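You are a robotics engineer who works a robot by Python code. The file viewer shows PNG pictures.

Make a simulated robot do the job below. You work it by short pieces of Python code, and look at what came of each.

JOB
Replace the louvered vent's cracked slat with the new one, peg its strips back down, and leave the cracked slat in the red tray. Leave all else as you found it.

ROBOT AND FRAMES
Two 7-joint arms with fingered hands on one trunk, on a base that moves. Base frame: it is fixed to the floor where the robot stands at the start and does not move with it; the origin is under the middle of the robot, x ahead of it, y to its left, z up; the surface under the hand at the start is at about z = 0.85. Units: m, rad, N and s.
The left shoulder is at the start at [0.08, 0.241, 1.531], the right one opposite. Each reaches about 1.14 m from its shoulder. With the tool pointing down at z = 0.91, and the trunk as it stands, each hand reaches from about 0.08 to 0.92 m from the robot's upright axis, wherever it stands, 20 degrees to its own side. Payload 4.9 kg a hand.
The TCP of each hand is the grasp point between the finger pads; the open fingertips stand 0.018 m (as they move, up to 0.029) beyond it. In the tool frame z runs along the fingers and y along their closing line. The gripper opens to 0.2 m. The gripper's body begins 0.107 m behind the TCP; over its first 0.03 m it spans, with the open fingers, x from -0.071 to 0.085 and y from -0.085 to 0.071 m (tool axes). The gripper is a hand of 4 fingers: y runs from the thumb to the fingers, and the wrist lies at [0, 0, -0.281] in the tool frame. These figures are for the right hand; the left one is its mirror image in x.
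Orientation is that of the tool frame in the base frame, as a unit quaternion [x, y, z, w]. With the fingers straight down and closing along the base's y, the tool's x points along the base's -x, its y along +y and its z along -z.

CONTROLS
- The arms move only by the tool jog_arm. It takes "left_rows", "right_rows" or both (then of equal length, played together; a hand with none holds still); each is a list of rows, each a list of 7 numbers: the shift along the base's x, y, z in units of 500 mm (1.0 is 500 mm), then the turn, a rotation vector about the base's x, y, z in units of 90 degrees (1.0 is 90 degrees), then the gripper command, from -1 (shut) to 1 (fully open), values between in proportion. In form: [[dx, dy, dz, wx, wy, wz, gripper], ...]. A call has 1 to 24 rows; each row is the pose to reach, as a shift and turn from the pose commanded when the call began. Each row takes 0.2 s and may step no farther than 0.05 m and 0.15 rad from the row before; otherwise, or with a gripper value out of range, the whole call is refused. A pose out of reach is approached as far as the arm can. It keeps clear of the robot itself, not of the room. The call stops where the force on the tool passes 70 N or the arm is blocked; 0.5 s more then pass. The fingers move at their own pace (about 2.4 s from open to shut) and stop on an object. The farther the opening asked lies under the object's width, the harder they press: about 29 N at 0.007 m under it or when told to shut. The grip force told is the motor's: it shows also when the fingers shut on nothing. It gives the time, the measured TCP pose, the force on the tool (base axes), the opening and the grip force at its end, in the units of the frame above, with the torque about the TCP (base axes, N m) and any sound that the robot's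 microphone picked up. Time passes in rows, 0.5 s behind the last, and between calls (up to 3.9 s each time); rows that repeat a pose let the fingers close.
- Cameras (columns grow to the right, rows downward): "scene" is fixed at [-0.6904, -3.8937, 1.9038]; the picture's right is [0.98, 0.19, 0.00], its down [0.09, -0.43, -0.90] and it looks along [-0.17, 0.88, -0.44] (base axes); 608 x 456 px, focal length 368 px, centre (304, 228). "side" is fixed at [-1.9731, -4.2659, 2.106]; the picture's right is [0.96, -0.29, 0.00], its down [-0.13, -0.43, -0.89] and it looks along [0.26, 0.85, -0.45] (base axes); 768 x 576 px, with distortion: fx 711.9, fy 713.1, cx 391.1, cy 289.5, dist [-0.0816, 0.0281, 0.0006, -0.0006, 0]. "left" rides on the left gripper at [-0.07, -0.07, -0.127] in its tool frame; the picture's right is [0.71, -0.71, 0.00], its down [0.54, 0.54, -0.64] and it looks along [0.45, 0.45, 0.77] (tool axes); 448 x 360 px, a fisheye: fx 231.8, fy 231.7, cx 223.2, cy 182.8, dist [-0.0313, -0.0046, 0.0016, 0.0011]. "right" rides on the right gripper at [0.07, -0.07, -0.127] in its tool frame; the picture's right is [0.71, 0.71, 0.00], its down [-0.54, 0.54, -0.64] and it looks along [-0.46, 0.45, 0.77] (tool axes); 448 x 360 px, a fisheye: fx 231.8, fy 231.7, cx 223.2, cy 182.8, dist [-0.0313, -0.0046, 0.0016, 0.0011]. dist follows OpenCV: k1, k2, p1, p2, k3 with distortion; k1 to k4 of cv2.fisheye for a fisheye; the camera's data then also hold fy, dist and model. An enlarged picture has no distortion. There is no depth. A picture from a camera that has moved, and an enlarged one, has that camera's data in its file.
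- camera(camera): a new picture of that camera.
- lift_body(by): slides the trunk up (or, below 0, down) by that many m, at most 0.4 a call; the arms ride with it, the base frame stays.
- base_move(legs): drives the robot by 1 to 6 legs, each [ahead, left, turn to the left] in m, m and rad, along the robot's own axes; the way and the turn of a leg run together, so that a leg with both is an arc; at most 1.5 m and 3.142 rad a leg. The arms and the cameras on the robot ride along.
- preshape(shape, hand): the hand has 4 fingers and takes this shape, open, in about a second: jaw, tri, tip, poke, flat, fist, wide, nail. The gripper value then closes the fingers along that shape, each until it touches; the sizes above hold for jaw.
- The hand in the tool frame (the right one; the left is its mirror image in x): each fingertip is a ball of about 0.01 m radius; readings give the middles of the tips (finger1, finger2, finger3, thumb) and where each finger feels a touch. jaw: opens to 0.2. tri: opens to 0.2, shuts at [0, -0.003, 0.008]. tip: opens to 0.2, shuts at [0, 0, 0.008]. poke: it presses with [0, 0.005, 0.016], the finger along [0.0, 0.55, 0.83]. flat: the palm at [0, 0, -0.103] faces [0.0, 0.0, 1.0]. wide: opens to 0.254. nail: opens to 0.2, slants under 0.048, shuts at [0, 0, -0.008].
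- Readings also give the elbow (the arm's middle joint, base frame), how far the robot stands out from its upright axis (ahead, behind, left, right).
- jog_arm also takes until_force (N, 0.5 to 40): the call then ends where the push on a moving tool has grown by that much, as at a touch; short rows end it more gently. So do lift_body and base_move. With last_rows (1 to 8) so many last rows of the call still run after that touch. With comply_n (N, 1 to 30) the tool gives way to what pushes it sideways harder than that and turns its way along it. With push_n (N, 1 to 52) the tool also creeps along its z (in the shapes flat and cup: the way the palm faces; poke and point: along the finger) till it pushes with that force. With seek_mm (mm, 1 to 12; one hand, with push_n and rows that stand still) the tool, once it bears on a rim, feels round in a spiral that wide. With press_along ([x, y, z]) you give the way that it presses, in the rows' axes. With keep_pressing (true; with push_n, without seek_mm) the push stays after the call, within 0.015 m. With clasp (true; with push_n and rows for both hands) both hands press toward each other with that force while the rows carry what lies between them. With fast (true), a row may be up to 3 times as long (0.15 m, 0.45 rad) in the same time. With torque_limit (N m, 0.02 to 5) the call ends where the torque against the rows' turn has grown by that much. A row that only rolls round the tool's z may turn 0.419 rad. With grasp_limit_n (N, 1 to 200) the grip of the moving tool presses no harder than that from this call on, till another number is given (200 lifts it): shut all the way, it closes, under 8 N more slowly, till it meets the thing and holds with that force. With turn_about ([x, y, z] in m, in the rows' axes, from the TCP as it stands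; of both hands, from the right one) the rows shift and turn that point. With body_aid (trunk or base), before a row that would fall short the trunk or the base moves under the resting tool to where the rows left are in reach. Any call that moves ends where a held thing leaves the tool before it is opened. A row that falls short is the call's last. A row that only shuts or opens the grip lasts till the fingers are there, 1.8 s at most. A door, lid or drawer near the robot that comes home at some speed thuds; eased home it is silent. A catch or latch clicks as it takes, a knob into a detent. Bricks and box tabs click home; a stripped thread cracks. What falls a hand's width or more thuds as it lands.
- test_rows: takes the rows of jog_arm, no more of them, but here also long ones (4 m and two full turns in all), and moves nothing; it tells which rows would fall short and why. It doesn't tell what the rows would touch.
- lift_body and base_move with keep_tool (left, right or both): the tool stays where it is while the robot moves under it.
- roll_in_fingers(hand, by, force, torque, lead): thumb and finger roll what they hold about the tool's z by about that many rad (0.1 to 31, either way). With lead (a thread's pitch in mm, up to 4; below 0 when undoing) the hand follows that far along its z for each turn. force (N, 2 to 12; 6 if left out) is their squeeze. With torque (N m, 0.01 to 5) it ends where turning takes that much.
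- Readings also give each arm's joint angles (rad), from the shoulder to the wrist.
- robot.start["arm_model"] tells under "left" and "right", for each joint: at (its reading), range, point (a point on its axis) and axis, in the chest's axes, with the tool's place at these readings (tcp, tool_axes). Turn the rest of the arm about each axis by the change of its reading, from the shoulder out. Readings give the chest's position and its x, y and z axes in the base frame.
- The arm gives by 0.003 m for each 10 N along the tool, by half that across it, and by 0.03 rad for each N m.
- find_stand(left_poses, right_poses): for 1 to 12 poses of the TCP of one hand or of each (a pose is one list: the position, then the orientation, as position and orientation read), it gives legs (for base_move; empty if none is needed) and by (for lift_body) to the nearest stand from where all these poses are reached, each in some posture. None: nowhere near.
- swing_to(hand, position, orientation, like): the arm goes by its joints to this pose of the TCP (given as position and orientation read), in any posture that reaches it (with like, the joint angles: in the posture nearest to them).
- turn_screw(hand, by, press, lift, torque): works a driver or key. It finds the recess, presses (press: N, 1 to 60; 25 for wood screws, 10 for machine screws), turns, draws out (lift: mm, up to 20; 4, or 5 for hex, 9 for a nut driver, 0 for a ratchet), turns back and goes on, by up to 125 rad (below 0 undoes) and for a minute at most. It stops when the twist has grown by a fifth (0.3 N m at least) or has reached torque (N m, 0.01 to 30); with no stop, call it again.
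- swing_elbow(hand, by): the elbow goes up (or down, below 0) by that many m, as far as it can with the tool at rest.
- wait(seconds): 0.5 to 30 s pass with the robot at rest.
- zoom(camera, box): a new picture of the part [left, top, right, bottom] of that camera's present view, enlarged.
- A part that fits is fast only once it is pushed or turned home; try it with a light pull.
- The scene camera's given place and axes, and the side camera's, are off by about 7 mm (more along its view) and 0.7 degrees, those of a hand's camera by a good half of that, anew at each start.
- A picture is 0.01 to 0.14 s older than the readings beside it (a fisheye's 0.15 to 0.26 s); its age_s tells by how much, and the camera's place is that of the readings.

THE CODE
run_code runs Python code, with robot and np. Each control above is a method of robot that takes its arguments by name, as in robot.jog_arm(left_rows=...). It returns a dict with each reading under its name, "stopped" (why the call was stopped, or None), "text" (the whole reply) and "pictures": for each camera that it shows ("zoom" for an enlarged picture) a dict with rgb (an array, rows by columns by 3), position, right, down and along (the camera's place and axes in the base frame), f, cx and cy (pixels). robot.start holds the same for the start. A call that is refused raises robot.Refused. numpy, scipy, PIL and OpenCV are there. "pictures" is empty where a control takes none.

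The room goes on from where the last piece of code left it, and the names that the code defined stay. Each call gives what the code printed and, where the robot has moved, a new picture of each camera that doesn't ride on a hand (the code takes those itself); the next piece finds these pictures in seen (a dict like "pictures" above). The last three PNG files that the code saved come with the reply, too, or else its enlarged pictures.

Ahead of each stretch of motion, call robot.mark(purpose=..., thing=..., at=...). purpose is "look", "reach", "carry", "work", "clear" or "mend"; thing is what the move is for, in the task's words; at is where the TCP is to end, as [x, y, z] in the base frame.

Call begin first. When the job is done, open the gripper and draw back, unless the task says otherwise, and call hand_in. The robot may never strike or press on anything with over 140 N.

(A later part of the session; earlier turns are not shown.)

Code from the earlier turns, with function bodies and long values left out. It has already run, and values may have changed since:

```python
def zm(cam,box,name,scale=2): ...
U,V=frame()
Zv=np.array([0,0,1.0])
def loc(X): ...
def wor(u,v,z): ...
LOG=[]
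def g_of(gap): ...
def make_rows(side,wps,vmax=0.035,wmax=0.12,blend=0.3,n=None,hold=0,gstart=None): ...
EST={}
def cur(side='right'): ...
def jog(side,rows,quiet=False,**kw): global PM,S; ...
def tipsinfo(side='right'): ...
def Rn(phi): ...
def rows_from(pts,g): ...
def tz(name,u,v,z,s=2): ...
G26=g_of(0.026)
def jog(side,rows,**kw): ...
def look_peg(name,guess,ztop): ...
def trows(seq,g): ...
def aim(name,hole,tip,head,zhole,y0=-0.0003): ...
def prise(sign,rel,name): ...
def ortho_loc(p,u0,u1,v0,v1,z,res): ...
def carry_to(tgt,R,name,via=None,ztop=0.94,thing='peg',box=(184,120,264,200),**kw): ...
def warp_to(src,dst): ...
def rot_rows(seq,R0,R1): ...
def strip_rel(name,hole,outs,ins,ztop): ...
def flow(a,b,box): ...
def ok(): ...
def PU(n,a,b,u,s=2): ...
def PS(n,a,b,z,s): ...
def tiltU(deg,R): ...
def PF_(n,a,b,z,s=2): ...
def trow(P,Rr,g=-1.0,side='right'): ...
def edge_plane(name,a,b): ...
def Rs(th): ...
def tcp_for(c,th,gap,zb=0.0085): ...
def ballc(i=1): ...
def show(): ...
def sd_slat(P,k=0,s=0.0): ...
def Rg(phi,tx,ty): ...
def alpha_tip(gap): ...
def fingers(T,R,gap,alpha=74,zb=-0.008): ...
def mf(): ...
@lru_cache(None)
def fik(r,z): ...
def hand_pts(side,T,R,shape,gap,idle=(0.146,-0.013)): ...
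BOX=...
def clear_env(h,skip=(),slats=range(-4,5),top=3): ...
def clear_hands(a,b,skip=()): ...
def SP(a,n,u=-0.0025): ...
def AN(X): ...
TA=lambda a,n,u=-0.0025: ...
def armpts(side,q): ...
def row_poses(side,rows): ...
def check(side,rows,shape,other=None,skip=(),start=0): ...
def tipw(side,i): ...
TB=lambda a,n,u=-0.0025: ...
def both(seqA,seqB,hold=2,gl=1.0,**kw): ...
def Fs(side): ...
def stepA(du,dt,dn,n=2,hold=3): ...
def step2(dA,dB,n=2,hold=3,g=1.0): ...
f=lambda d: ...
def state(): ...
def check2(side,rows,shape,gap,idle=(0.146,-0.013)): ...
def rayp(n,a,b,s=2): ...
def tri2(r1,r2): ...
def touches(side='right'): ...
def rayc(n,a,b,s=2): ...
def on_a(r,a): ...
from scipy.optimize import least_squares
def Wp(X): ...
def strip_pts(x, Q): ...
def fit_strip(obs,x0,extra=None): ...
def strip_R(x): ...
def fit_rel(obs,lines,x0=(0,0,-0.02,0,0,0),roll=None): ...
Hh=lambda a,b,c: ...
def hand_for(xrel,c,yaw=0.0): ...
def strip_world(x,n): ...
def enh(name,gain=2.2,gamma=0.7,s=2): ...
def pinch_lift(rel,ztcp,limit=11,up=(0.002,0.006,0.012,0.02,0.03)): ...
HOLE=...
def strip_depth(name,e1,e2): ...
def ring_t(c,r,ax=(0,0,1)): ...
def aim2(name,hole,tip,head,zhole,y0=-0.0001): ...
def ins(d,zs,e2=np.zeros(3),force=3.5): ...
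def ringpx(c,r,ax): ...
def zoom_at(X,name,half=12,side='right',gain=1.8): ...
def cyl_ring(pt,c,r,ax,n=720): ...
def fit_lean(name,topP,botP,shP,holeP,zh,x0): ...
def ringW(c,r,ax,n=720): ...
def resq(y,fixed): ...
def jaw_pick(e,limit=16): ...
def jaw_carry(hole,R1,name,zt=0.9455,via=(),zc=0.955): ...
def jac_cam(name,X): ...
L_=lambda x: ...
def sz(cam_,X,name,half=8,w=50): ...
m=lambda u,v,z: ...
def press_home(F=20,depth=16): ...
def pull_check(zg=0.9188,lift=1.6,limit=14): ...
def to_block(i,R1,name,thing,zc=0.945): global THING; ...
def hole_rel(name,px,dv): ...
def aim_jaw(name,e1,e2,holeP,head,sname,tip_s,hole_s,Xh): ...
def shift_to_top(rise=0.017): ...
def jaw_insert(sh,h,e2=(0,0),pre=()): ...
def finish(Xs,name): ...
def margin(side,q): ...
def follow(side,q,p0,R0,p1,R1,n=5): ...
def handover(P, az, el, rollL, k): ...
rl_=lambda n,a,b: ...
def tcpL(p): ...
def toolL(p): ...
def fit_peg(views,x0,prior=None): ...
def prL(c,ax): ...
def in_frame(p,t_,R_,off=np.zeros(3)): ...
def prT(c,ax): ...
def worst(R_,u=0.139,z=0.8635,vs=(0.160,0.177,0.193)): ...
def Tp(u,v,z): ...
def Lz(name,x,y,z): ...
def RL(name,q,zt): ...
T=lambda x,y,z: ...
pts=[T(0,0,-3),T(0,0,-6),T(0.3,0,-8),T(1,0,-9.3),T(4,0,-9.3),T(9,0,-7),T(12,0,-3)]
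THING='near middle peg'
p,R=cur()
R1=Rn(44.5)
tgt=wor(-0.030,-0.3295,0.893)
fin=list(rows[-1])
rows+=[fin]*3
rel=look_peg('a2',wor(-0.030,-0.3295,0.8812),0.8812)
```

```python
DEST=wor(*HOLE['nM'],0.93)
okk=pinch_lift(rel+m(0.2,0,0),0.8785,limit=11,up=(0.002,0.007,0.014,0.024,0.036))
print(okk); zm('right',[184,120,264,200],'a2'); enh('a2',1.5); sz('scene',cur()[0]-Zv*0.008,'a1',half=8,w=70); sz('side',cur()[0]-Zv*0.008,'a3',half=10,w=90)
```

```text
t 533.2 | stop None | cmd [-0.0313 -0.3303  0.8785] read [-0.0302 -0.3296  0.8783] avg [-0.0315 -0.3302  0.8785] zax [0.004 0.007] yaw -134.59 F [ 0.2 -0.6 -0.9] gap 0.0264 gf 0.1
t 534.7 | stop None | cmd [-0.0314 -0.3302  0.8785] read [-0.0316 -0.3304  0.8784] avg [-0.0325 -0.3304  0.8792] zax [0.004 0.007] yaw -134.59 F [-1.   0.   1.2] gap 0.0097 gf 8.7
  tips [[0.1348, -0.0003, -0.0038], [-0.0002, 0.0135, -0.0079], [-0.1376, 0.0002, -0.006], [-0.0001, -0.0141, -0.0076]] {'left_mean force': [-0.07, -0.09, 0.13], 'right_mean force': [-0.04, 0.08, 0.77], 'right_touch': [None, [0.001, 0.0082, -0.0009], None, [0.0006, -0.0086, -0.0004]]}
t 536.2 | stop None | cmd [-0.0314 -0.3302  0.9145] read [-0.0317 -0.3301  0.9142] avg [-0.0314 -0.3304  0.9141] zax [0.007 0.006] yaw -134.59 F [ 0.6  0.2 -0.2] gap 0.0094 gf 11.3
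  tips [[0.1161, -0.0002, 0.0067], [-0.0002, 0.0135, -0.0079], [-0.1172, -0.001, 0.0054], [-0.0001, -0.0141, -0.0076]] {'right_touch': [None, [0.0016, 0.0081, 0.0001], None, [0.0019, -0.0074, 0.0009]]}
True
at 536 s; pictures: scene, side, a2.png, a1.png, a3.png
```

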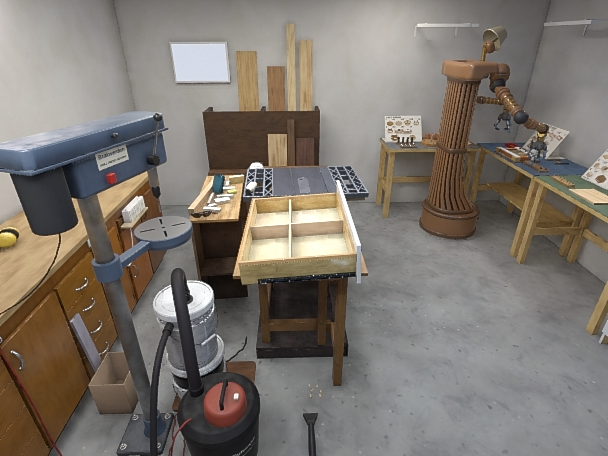

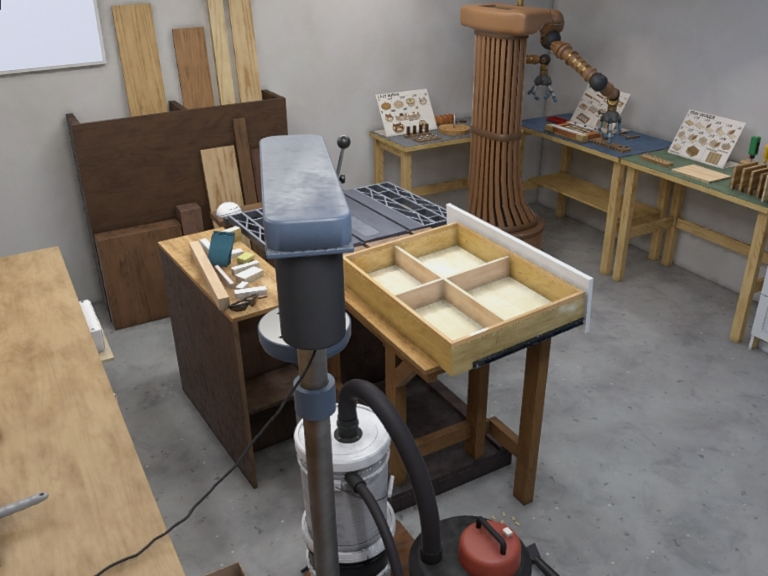

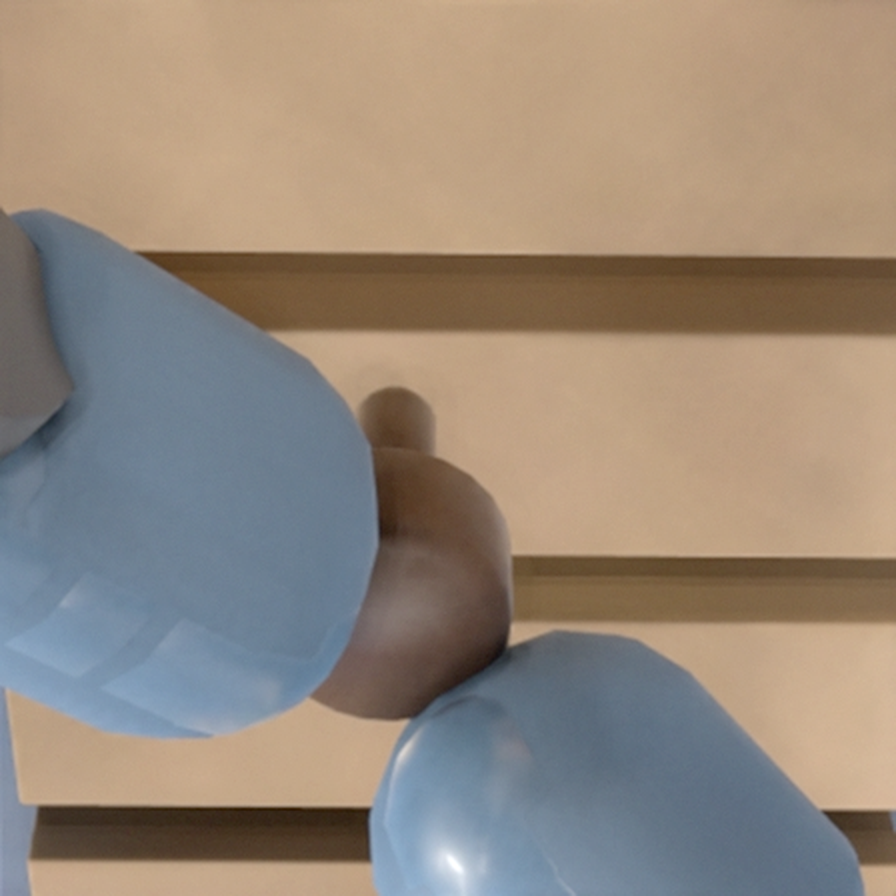

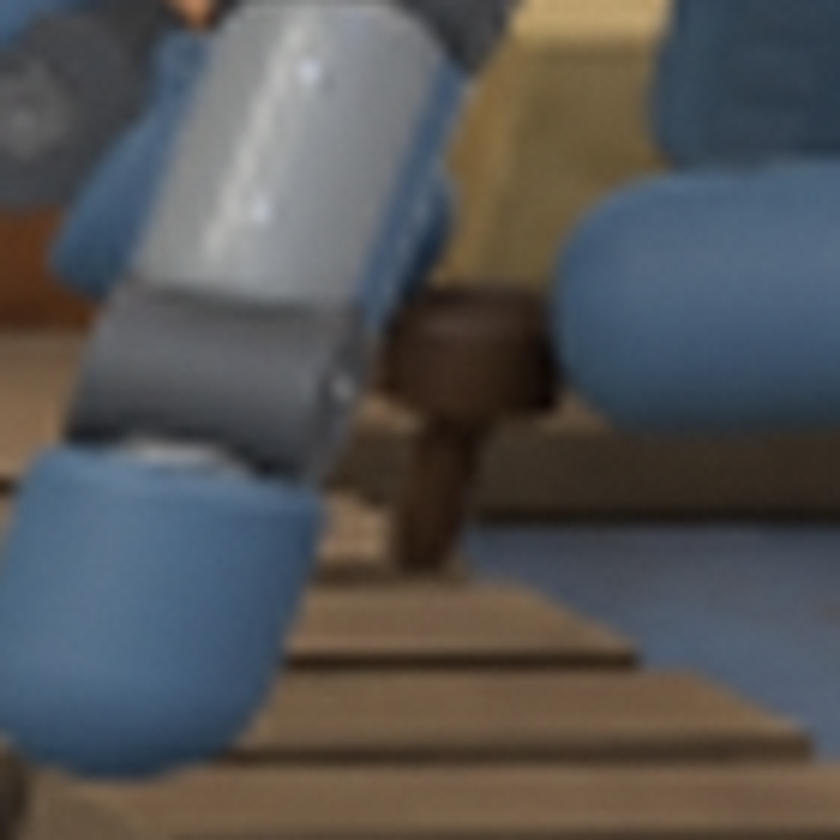

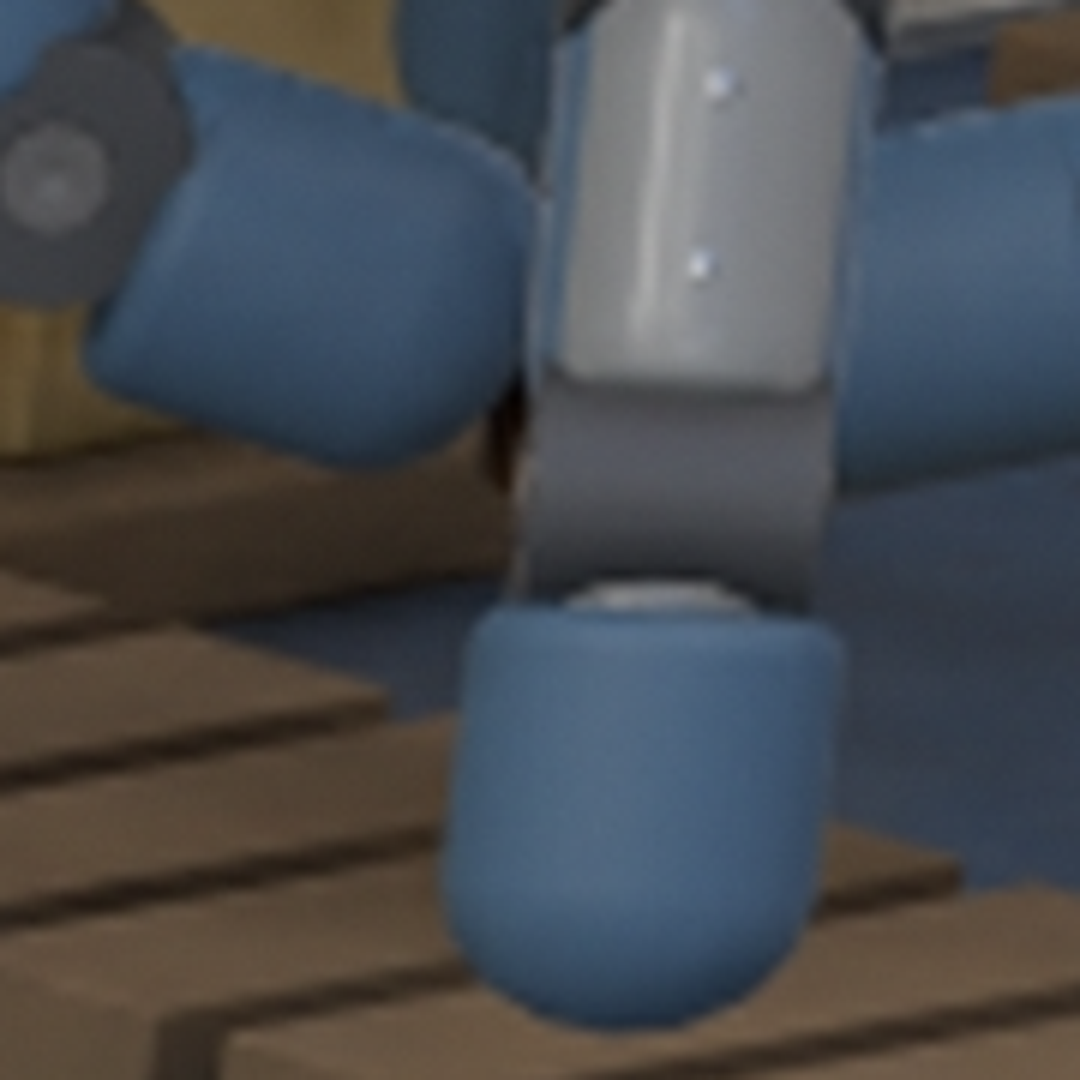

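```python
R1=Rn(60.5); tgt=wor(-0.0832,0.0028,0.928)
carry_to(tgt,R1,'a2',via=[(wor(-0.045,-0.26,0.945),Rn(48))],ztop=0.944,thing=THING,box=(184,110,264,190)); enh('a2',1.2)
X=wor(-0.0832,0.0028,0.912); sz('side',X,'a3',half=10,w=60); zoom_at(wor(*HOLE['nL'],0.9005),'a1')
```

```text
t 539.7 | stop None | cmd [-0.0832  0.0028  0.928 ] read [-0.0835  0.0034  0.9278] avg [-0.0837  0.0027  0.9279] zax [0.002 0.002] yaw -150.08 F [-0.7  0.5  0.6] gap 0.0093 gf 11.2
  tips [[0.1161, -0.0002, 0.0067], [-0.0002, 0.0135, -0.0079], [-0.1158, -0.0001, 0.0058], [-0.0001, -0.0141, -0.0076]] {'left_mean force': [0.02, 0.06, 0.04], 'right_mean force': [-0.03, -0.12, -0.07], 'right_touch': [None, [0.0016, 0.008, 0.0012], None, [0.0004, -0.0085, 0.0013]]}
at 540 s; pictures: scene, side, a2.png, a3.png, a1.png
```

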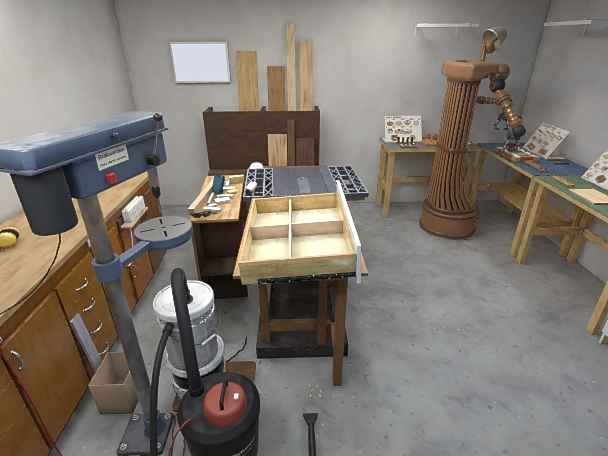

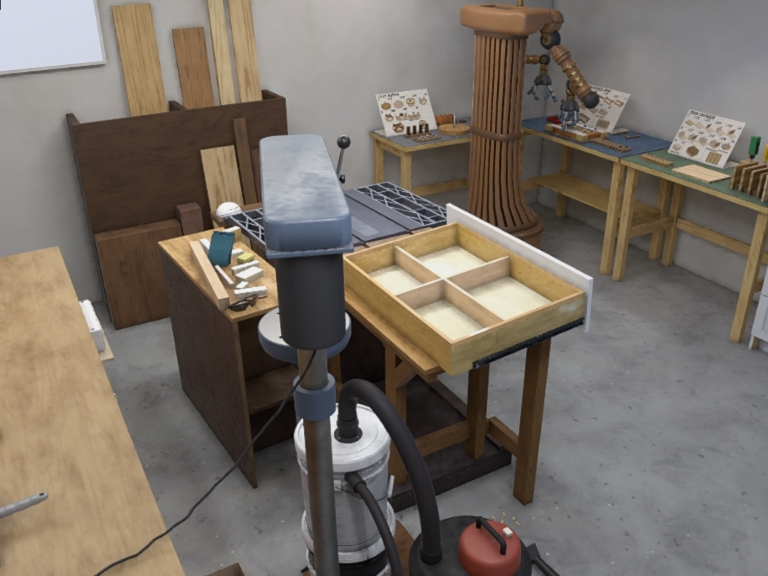

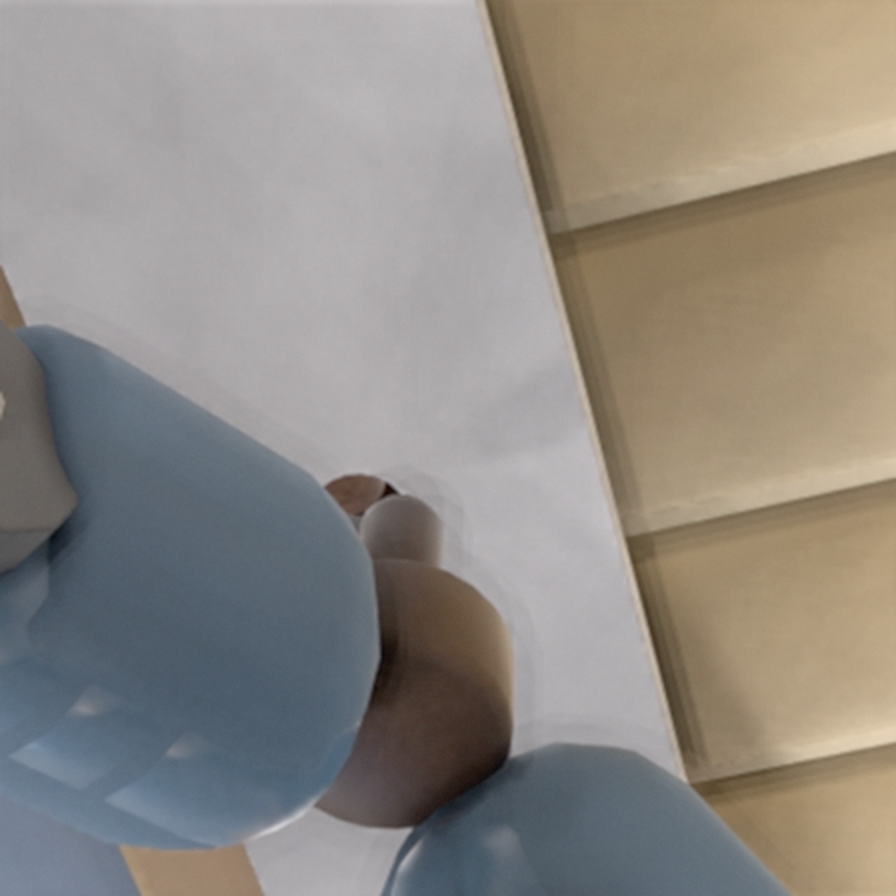

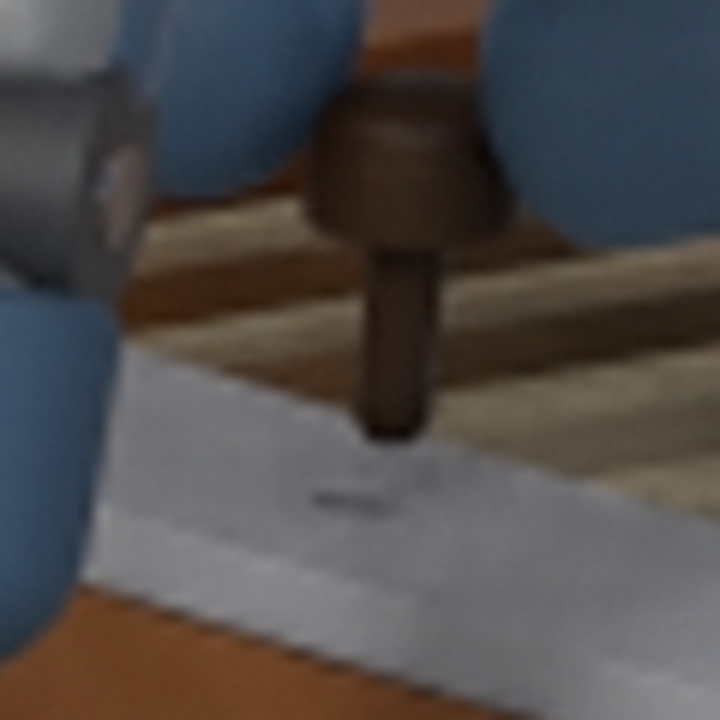

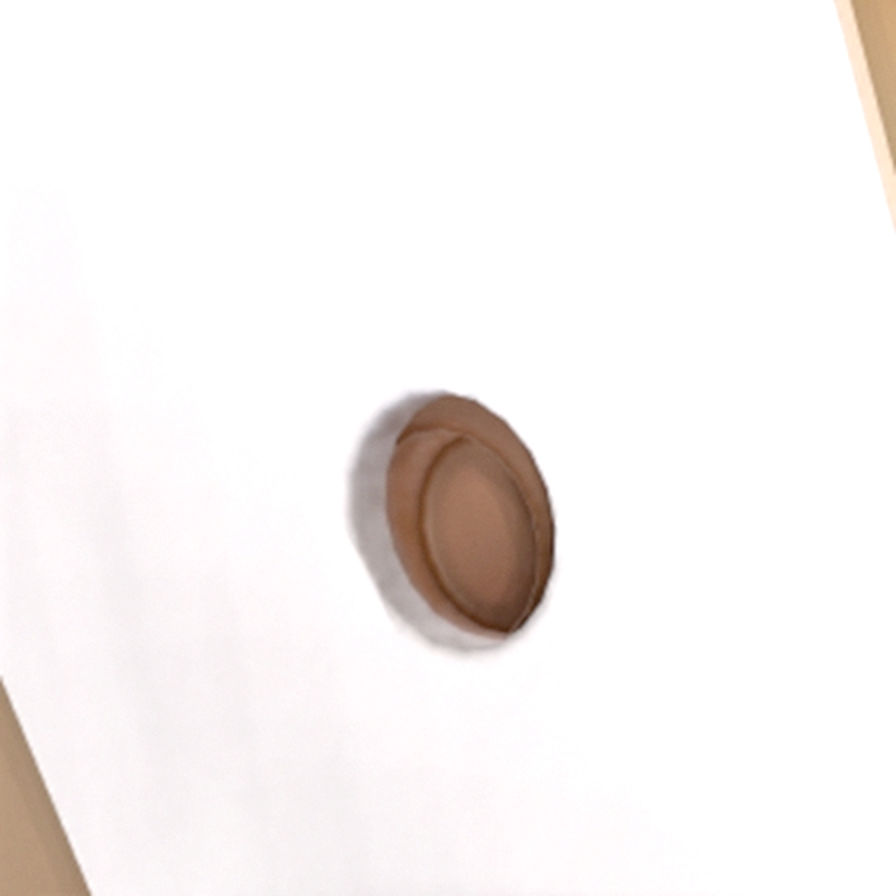

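```python
def L3(x): R=cur()[1]; y=R.apply(x); return np.array([y@U,y@V,y[2]])*1e3
def circ(name,P,z,r):
    ho=np.array([tz(name,a,b,z) for a,b in P]); 
    best=None
    for d in ([0,0],[0.002,0],[-0.002,0],[0,0.002],[0,-0.002]):
        hc=least_squares(lambda c:(np.linalg.norm(ho[:,:2]-c,axis=1)-r)*1e3,ho[:,:2].mean(0)+d,x_scale=1e-3)
        if best is None or hc.cost<best.cost: best=hc
    return np.r_[best.x,z],best.fun.round(2)
zh=cur()[0][2]-0.9005
print('depth from strip width',strip_depth('a2',[(477,0),(684,778)],[(2,268),(245,846)]),zh)
A,f=circ('a1',[(350,490),(435,391),(555,530),(475,655),(375,580),(520,440)],zh,0.0038); print('nL strip',L3(A).round(2),f)
for r in (0.0031,0.0036,0.004):
    B,f=circ('a1',[(398,442),(440,427),(500,458),(543,530),(535,597),(510,632)],zh+0.006,r); print('nL stile',r,L3(B).round(2),f)
H,f=circ('a2',[(325,487),(345,476),(362,474),(385,481),(398,492)],zh,0.0038); print('hole',L3(H).round(2),f)
for zt in (0.020,0.021,0.022):
    Tt,f=circ('a2',[(361,528),(375,503),(402,494),(430,504),(443,530)],zt,0.003); print('tip',zt,L3(Tt).round(2),(Tt*1e3).round(2),f)
for zt in (-0.002,-0.001,0.0):
    Hd,f=circ('a2',[(315,805),(345,822),(385,828),(410,826),(513,725),(508,757)],zt,0.0078); print('head',zt,L3(Hd).round(2),(Hd*1e3).round(2),f)
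J=jac_cam('a3',X); print(J.round(2))
```

```text
depth from strip width 0.027619182917878307 0.027420547342884016
nL strip [ -1.08  99.08 -27.42] [-0.09 -0.09 -0.22 -0.1  -0.3  -0.19]
nL stile 0.0031 [ -2.31  98.94 -33.42] [ 0.15  0.06 -0.12  0.09  0.04  0.09]
nL stile 0.0036 [ -2.97  98.77 -33.42] [-0.32 -0.08  0.02  0.22 -0.11 -0.36]
nL stile 0.004 [ -3.54  98.62 -33.42] [-0.57 -0.09  0.2   0.37 -0.14 -0.61]
hole [ -1.89  -1.08 -27.42] [-0.1   0.03  0.09  0.01 -0.09]
tip 0.02 [  2.28   1.78 -20.  ] [ 2.86 -0.43 20.  ] [-0.11 -0.03  0.05 -0.02 -0.11]
tip 0.021 [  2.1    1.17 -21.  ] [ 2.4   0.01 21.  ] [-0.09 -0.03  0.05 -0.02 -0.09]
tip 0.022 [  1.91   0.56 -22.  ] [ 1.94  0.45 22.  ] [-0.07 -0.03  0.04 -0.02 -0.07]
head -0.002 [1.55 0.97 2.  ] [ 1.83 -0.08 -2.  ] [-0.1   0.13  0.03 -0.06  0.05 -0.05]
head -0.001 [1.34 0.13 1.  ] [ 1.23  0.55 -1.  ] [-0.06  0.14  0.02 -0.08  0.07 -0.05]
head 0.0 [ 1.13 -0.71 -0.  ] [0.64 1.17 0.  ] [-0.03  0.15  0.01 -0.1   0.1  -0.04]
[[ 10.04  -9.22   1.49]
 [ -1.63  -2.82 -13.26]]
at 540 s; pictures: none, as the robot has not moved
```

```python
a=np.array([-3.9,-2.1]); h=4.2
pts=[m(*(a*0.75),-1.0),m(*a,-h*0.7),m(*a,-h-0.7),m(*a,-h-3),m(*(a+[-0.6,0]),-h-4.3),m(*(a+[-2.5,0]),-h-4.4),m(*(a+[-2.5,0]),-h-4.4),m(*(a+[-1.5,0]),-h-4.8),m(*(a+[-1.5,0]),-h-5.0)]
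robot.mark(purpose='work',thing=THING,at=list(cur()[0]+m(*(a+[-1.5,0]),-h-16)))
jog('right',rows_from(pts,-1.0),until_force=2.5); tipsinfo()
zm('right',[184,110,264,190],'a2'); enh('a2',1.2); sz('side',X,'a3',half=10,w=60); zoom_at(wor(*HOLE['nL'],0.9005),'a1',gain=1.1)
```

```text
t 541.9 | stop None | cmd [-0.0889  0.0006  0.9187] read [-0.0875  0.001   0.9175] avg [-0.0886  0.0003  0.9176] zax [-0.     0.002] yaw -150.08 F [-0.  -0.6 -0.1] gap 0.009 gf 11.1
  tips [[0.1161, -0.0002, 0.0067], [-0.0002, 0.0135, -0.0079], [-0.1158, -0.0001, 0.0058], [-0.0001, -0.0141, -0.0076]] {'right_touch': [None, [0.0016, 0.0082, 0.0007], None, [0.0014, -0.0082, 0.0012]]}
at 542 s; pictures: scene, side, a2.png, a3.png, a1.png
```

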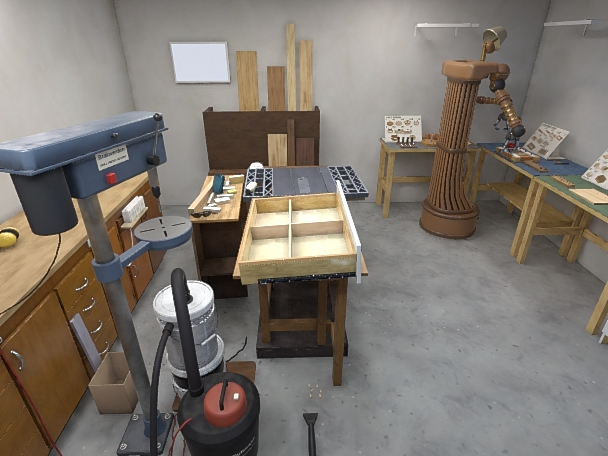

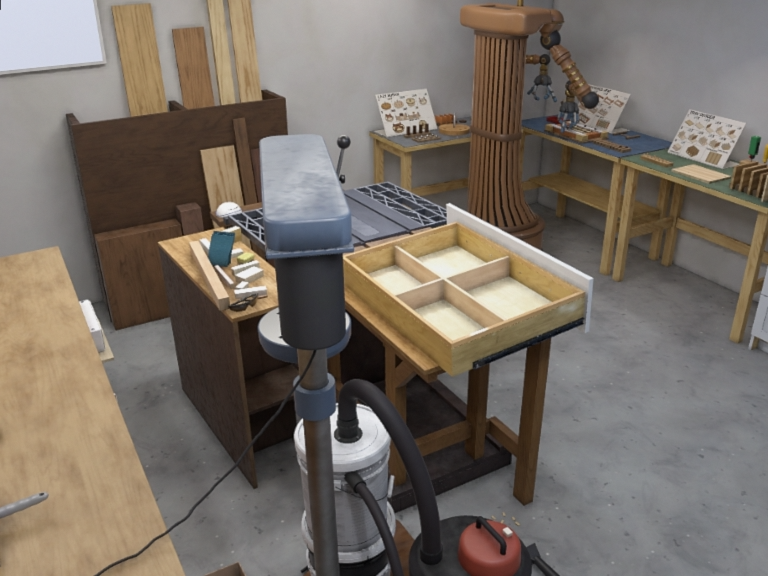

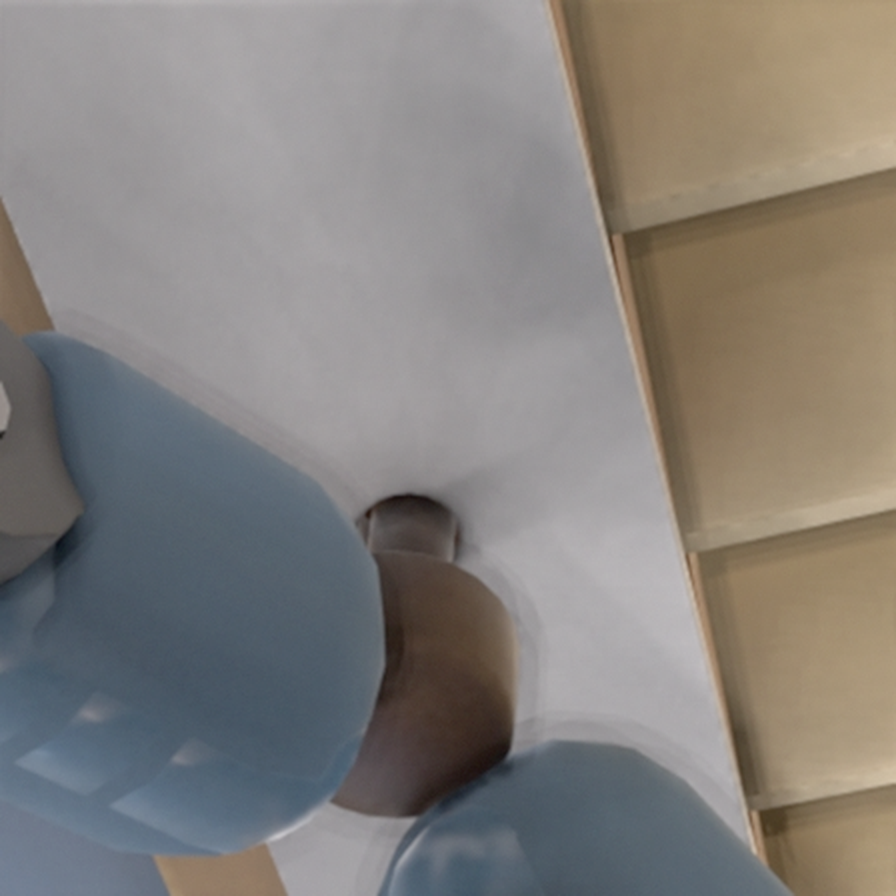

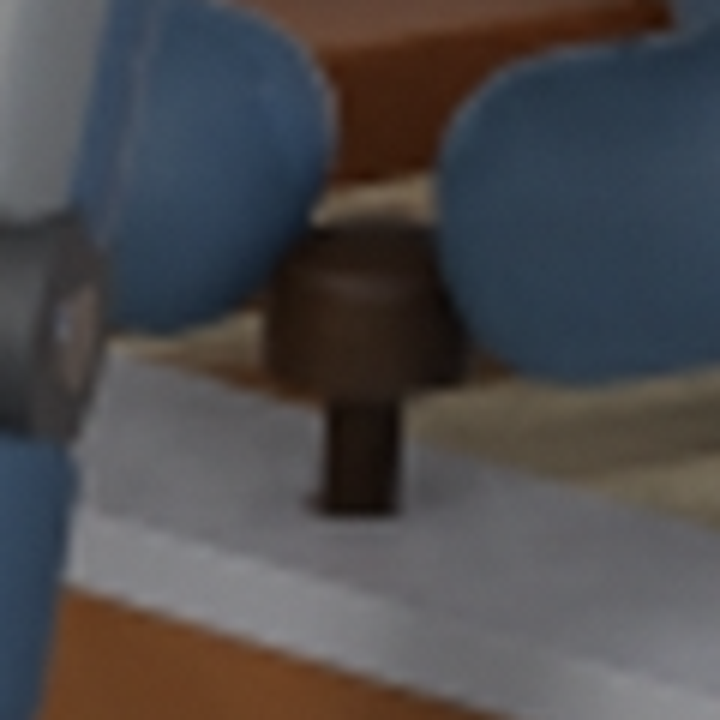

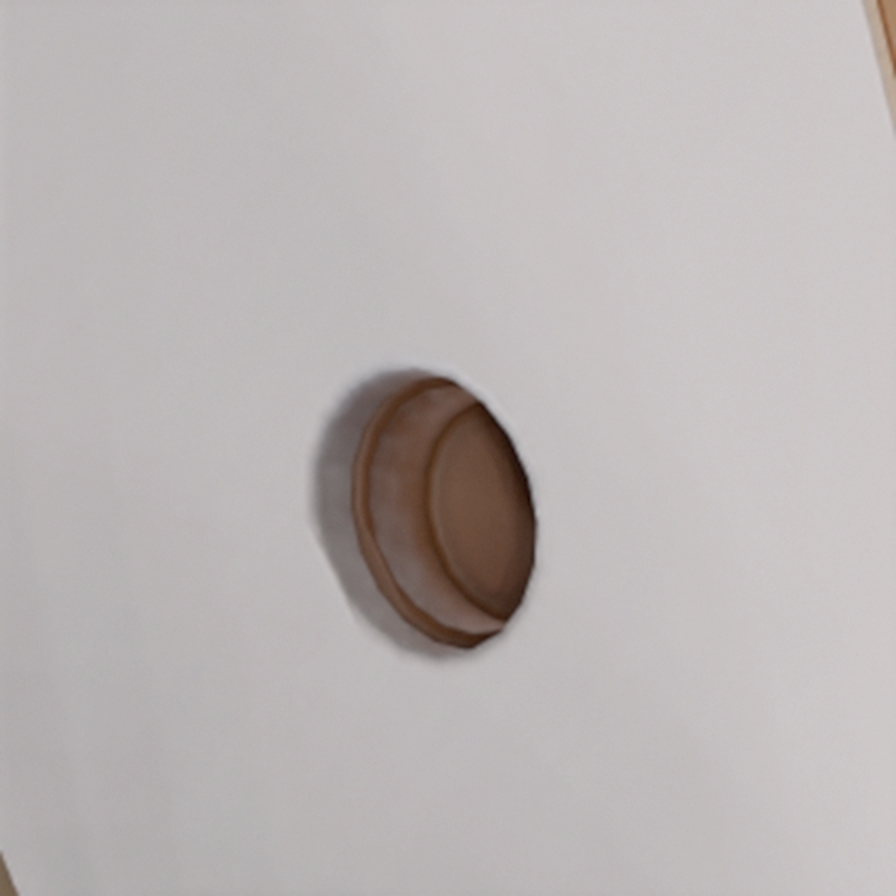

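```python
zh=0.9180-0.9005
Hd,f=circ('a2',[(332,803),(360,813),(395,817),(418,815),(517,700),(512,745)],-0.0014,0.0078); print('head',L3(Hd).round(2),(Hd*1e3).round(2),f)
H,f=circ('a2',[(358,522),(380,500),(408,493),(440,503),(461,535)],zh,0.0038); print('hole',L3(H).round(2),(H*1e3).round(2),f)
e=np.clip((L3(H)-L3(Hd))[:2],-0.8,0.8); print(e)
pts=[m(*(e*0.6),-1.5),m(*e,-3.5),m(*e,-6),m(*e,-8.5),m(*e,-10.5),m(*e,-12),m(*e,-13)]
jog('right',rows_from(pts,-1.0),until_force=11,grasp_limit_n=14); tipsinfo()
zm('right',[184,110,264,190],'a2'); enh('a2',1.2); sz('side',X,'a3',half=10,w=60)
```

```text
head [1.96 1.3  1.4 ] [ 2.35 -0.17 -1.4 ] [ 0.05  0.05  0.01 -0.04  0.16 -0.11]
hole [  2.92   2.51 -17.5 ] [ 3.78 -0.75 17.5 ] [-0.07 -0.02  0.06 -0.01 -0.07]
[0.8 0.8]
t 543.9 | stop stopped in row 7 (right hand): the force on the tool changed by as much as was asked; the commanded pose now lies on the row's line, as far along as the tool got | cmd [-0.0879  0.0013  0.9051] read [-0.0864  0.0018  0.9109] avg [-0.0872  0.0011  0.9108] zax [-0.     0.002] yaw -150.08 F [ 0.7  0.9 -1.9] gap 0.0076 gf 14.3
  tips [[0.1161, -0.0002, 0.0067], [0.0006, 0.0138, -0.0063], [-0.1158, -0.0001, 0.0058], [-0.0005, -0.0137, -0.0084]] {'right_touch': [None, [0.001, 0.0081, 0.002], None, [0.0009, -0.008, 0.0011]]}
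at 544 s; pictures: scene, side, a2.png, a3.png
```

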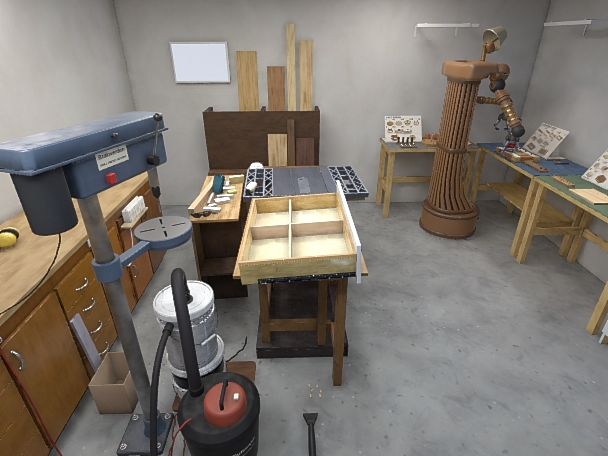

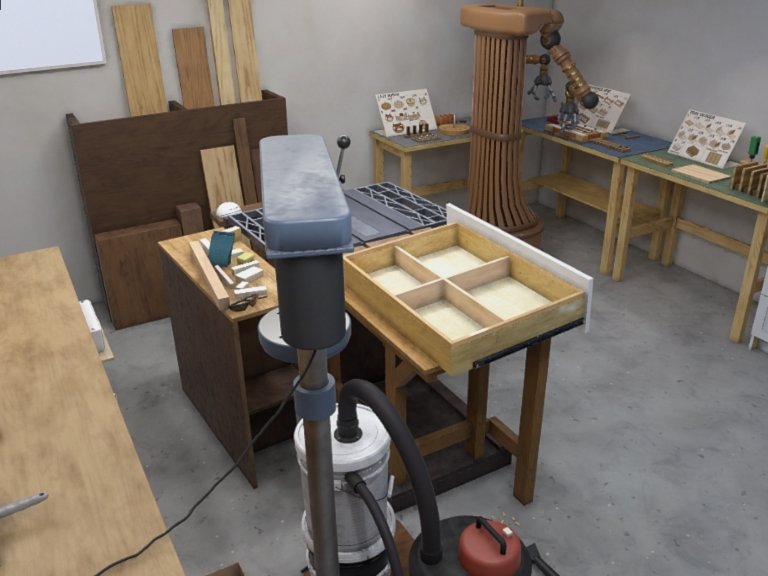

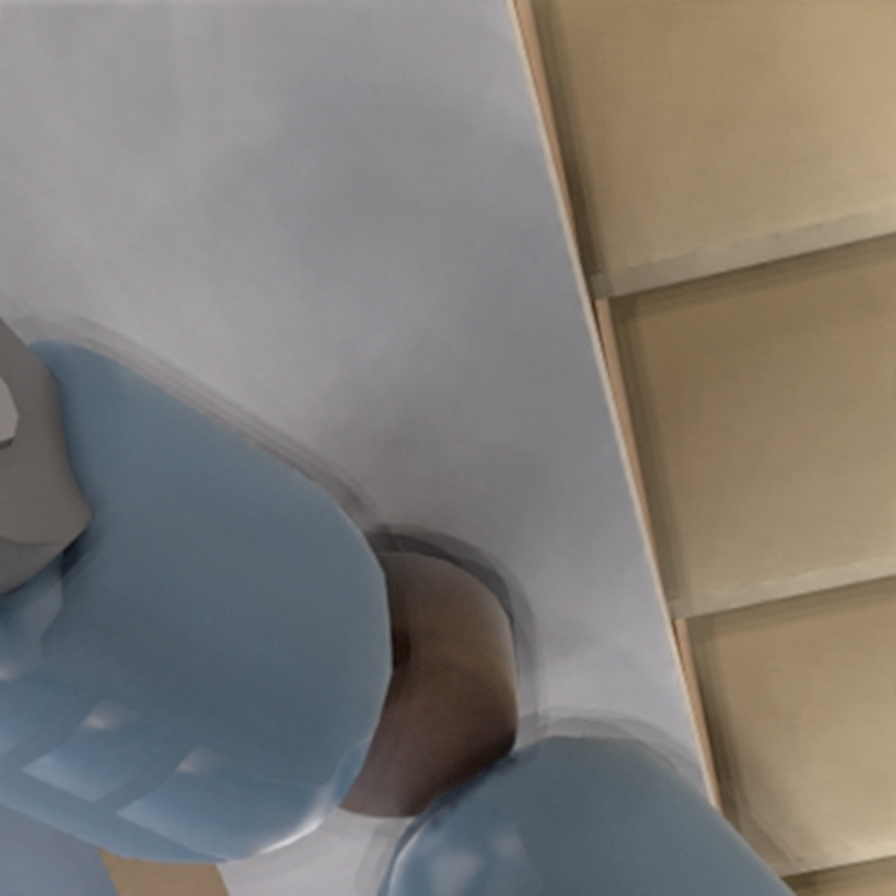

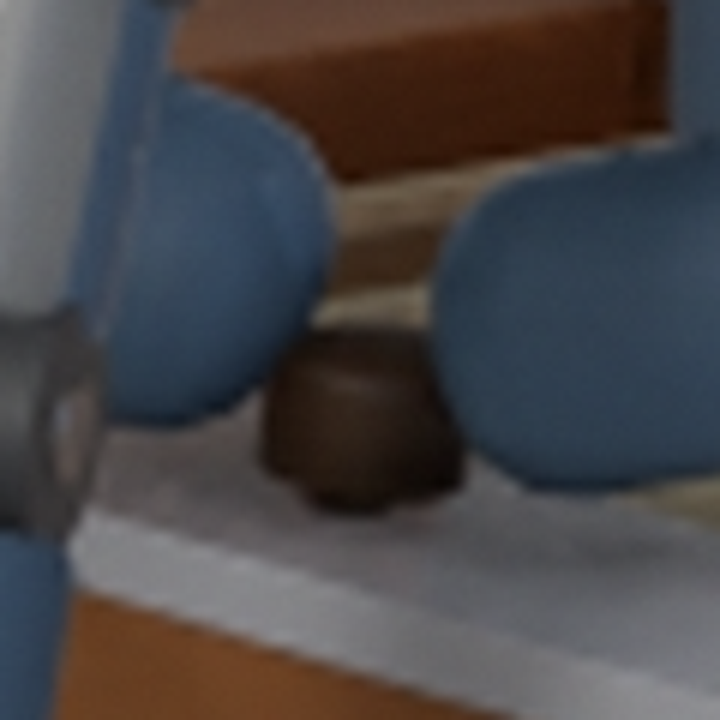

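```python
EST['right']=(PM.copy(),cur()[1])
pts=[m(0,0,-z) for z in (2,4,6,8,10,12)]
jog('right',rows_from(pts,-1.0),until_force=19); tipsinfo()
zm('right',[184,110,264,190],'a2'); enh('a2',1.2); sz('side',X,'a3',half=10,w=60)
```

```text
t 545.9 | stop stopped in row 6 (right hand): the force on the tool changed by as much as was asked; the commanded pose now lies on the row's line, as far along as the tool got | cmd [-0.0872  0.0011  0.8988] read [-0.0866  0.0017  0.9065] avg [-0.0869  0.0016  0.9071] zax [0.001 0.004] yaw -150.08 F [-0.4  1.1  2.9] gap 0.0098 gf 14.2
  tips [[0.1161, -0.0002, 0.0067], [-0.0002, 0.0129, -0.0088], [-0.1158, -0.0001, 0.0058], [-0.0009, -0.0128, -0.0094]] {'right_touch': [None, [0.002, 0.0079, 0.0005], None, [0.0009, -0.0075, 0.0007]]}
at 546 s; pictures: scene, side, a2.png, a3.png
```

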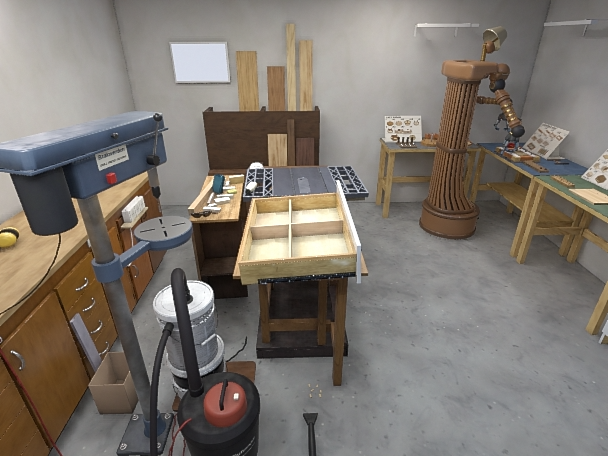

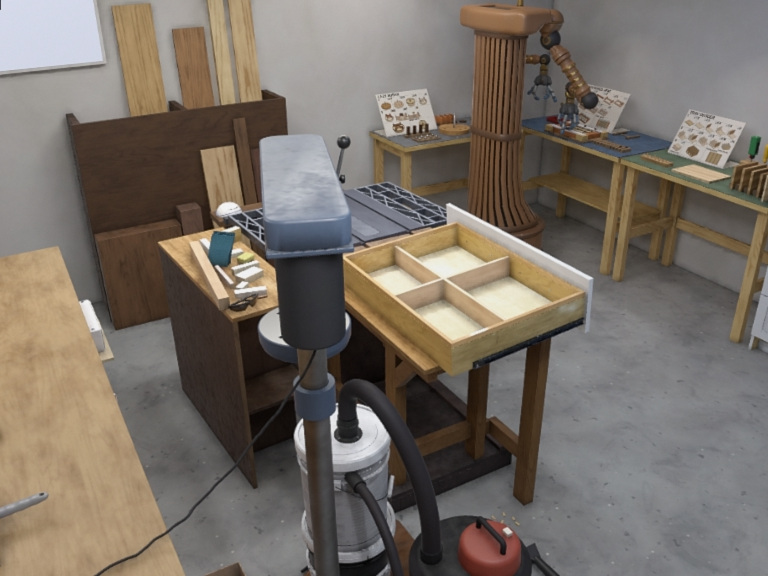

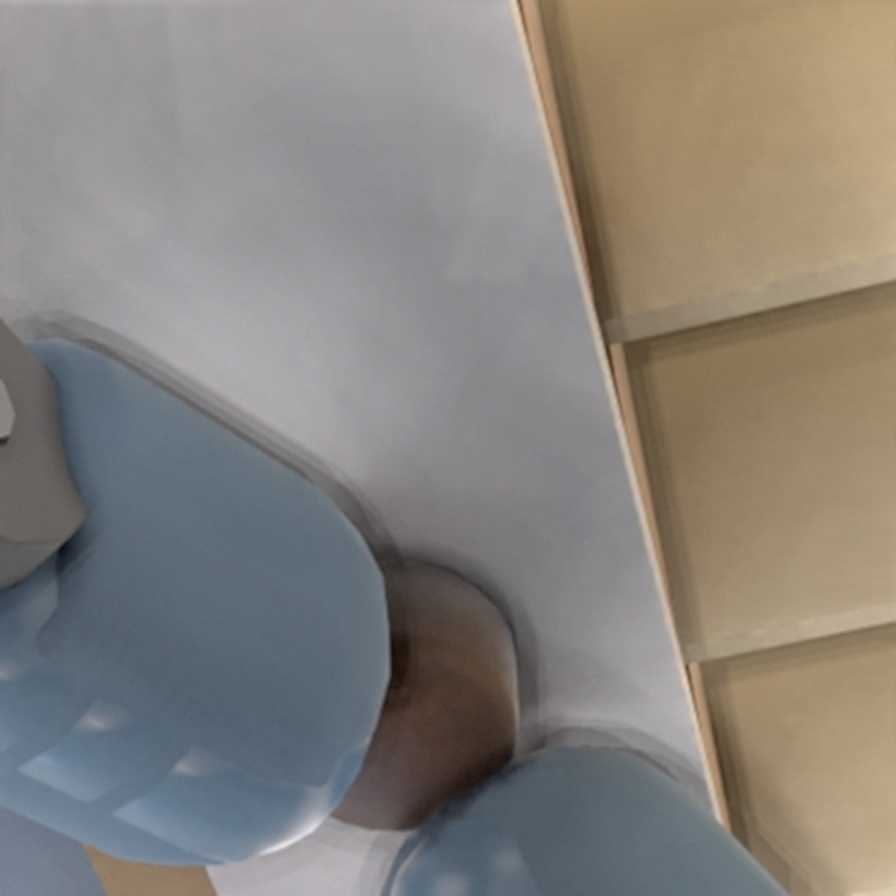

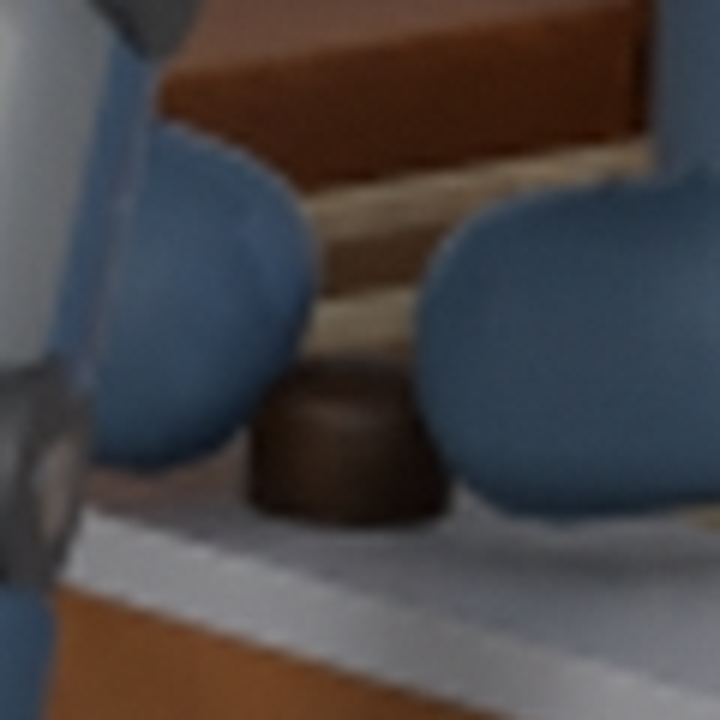

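```python
def tug(dz,name='a3',X_=None):
    robot.mark(purpose='work',thing=THING,at=list(cur()[0]+Zv*dz*1e-3))
    jog('right',rows_from([m(0,0,dz*0.6),m(0,0,dz),m(0,0,dz),m(0,0,dz)],-1.0)); tipsinfo()
    if X_ is not None: sz('side',X_,name,half=10,w=60)
tug(2.0,'a3',X)
```

```text
t 546.8 | stop None | cmd [-0.0869  0.0016  0.9091] read [-0.0867  0.0013  0.9075] avg [-0.0878  0.0009  0.908 ] zax [-0.     0.002] yaw -150.18 F [ 0.2  3.  -1.5] gap 0.0089 gf 14.3
  tips [[0.1161, -0.0002, 0.0067], [0.0003, 0.0139, -0.0071], [-0.1158, -0.0001, 0.0058], [-0.0001, -0.0141, -0.008]] {'left_mean force': [-0.25, 0.35, 0.31], 'right_mean force': [-0.2, 1.34, -1.34], 'right_touch': [None, [0.0023, 0.0079, 0.0007], None, [0.001, -0.0079, 0.0014]]}
at 547 s; pictures: scene, side, a3.png
```

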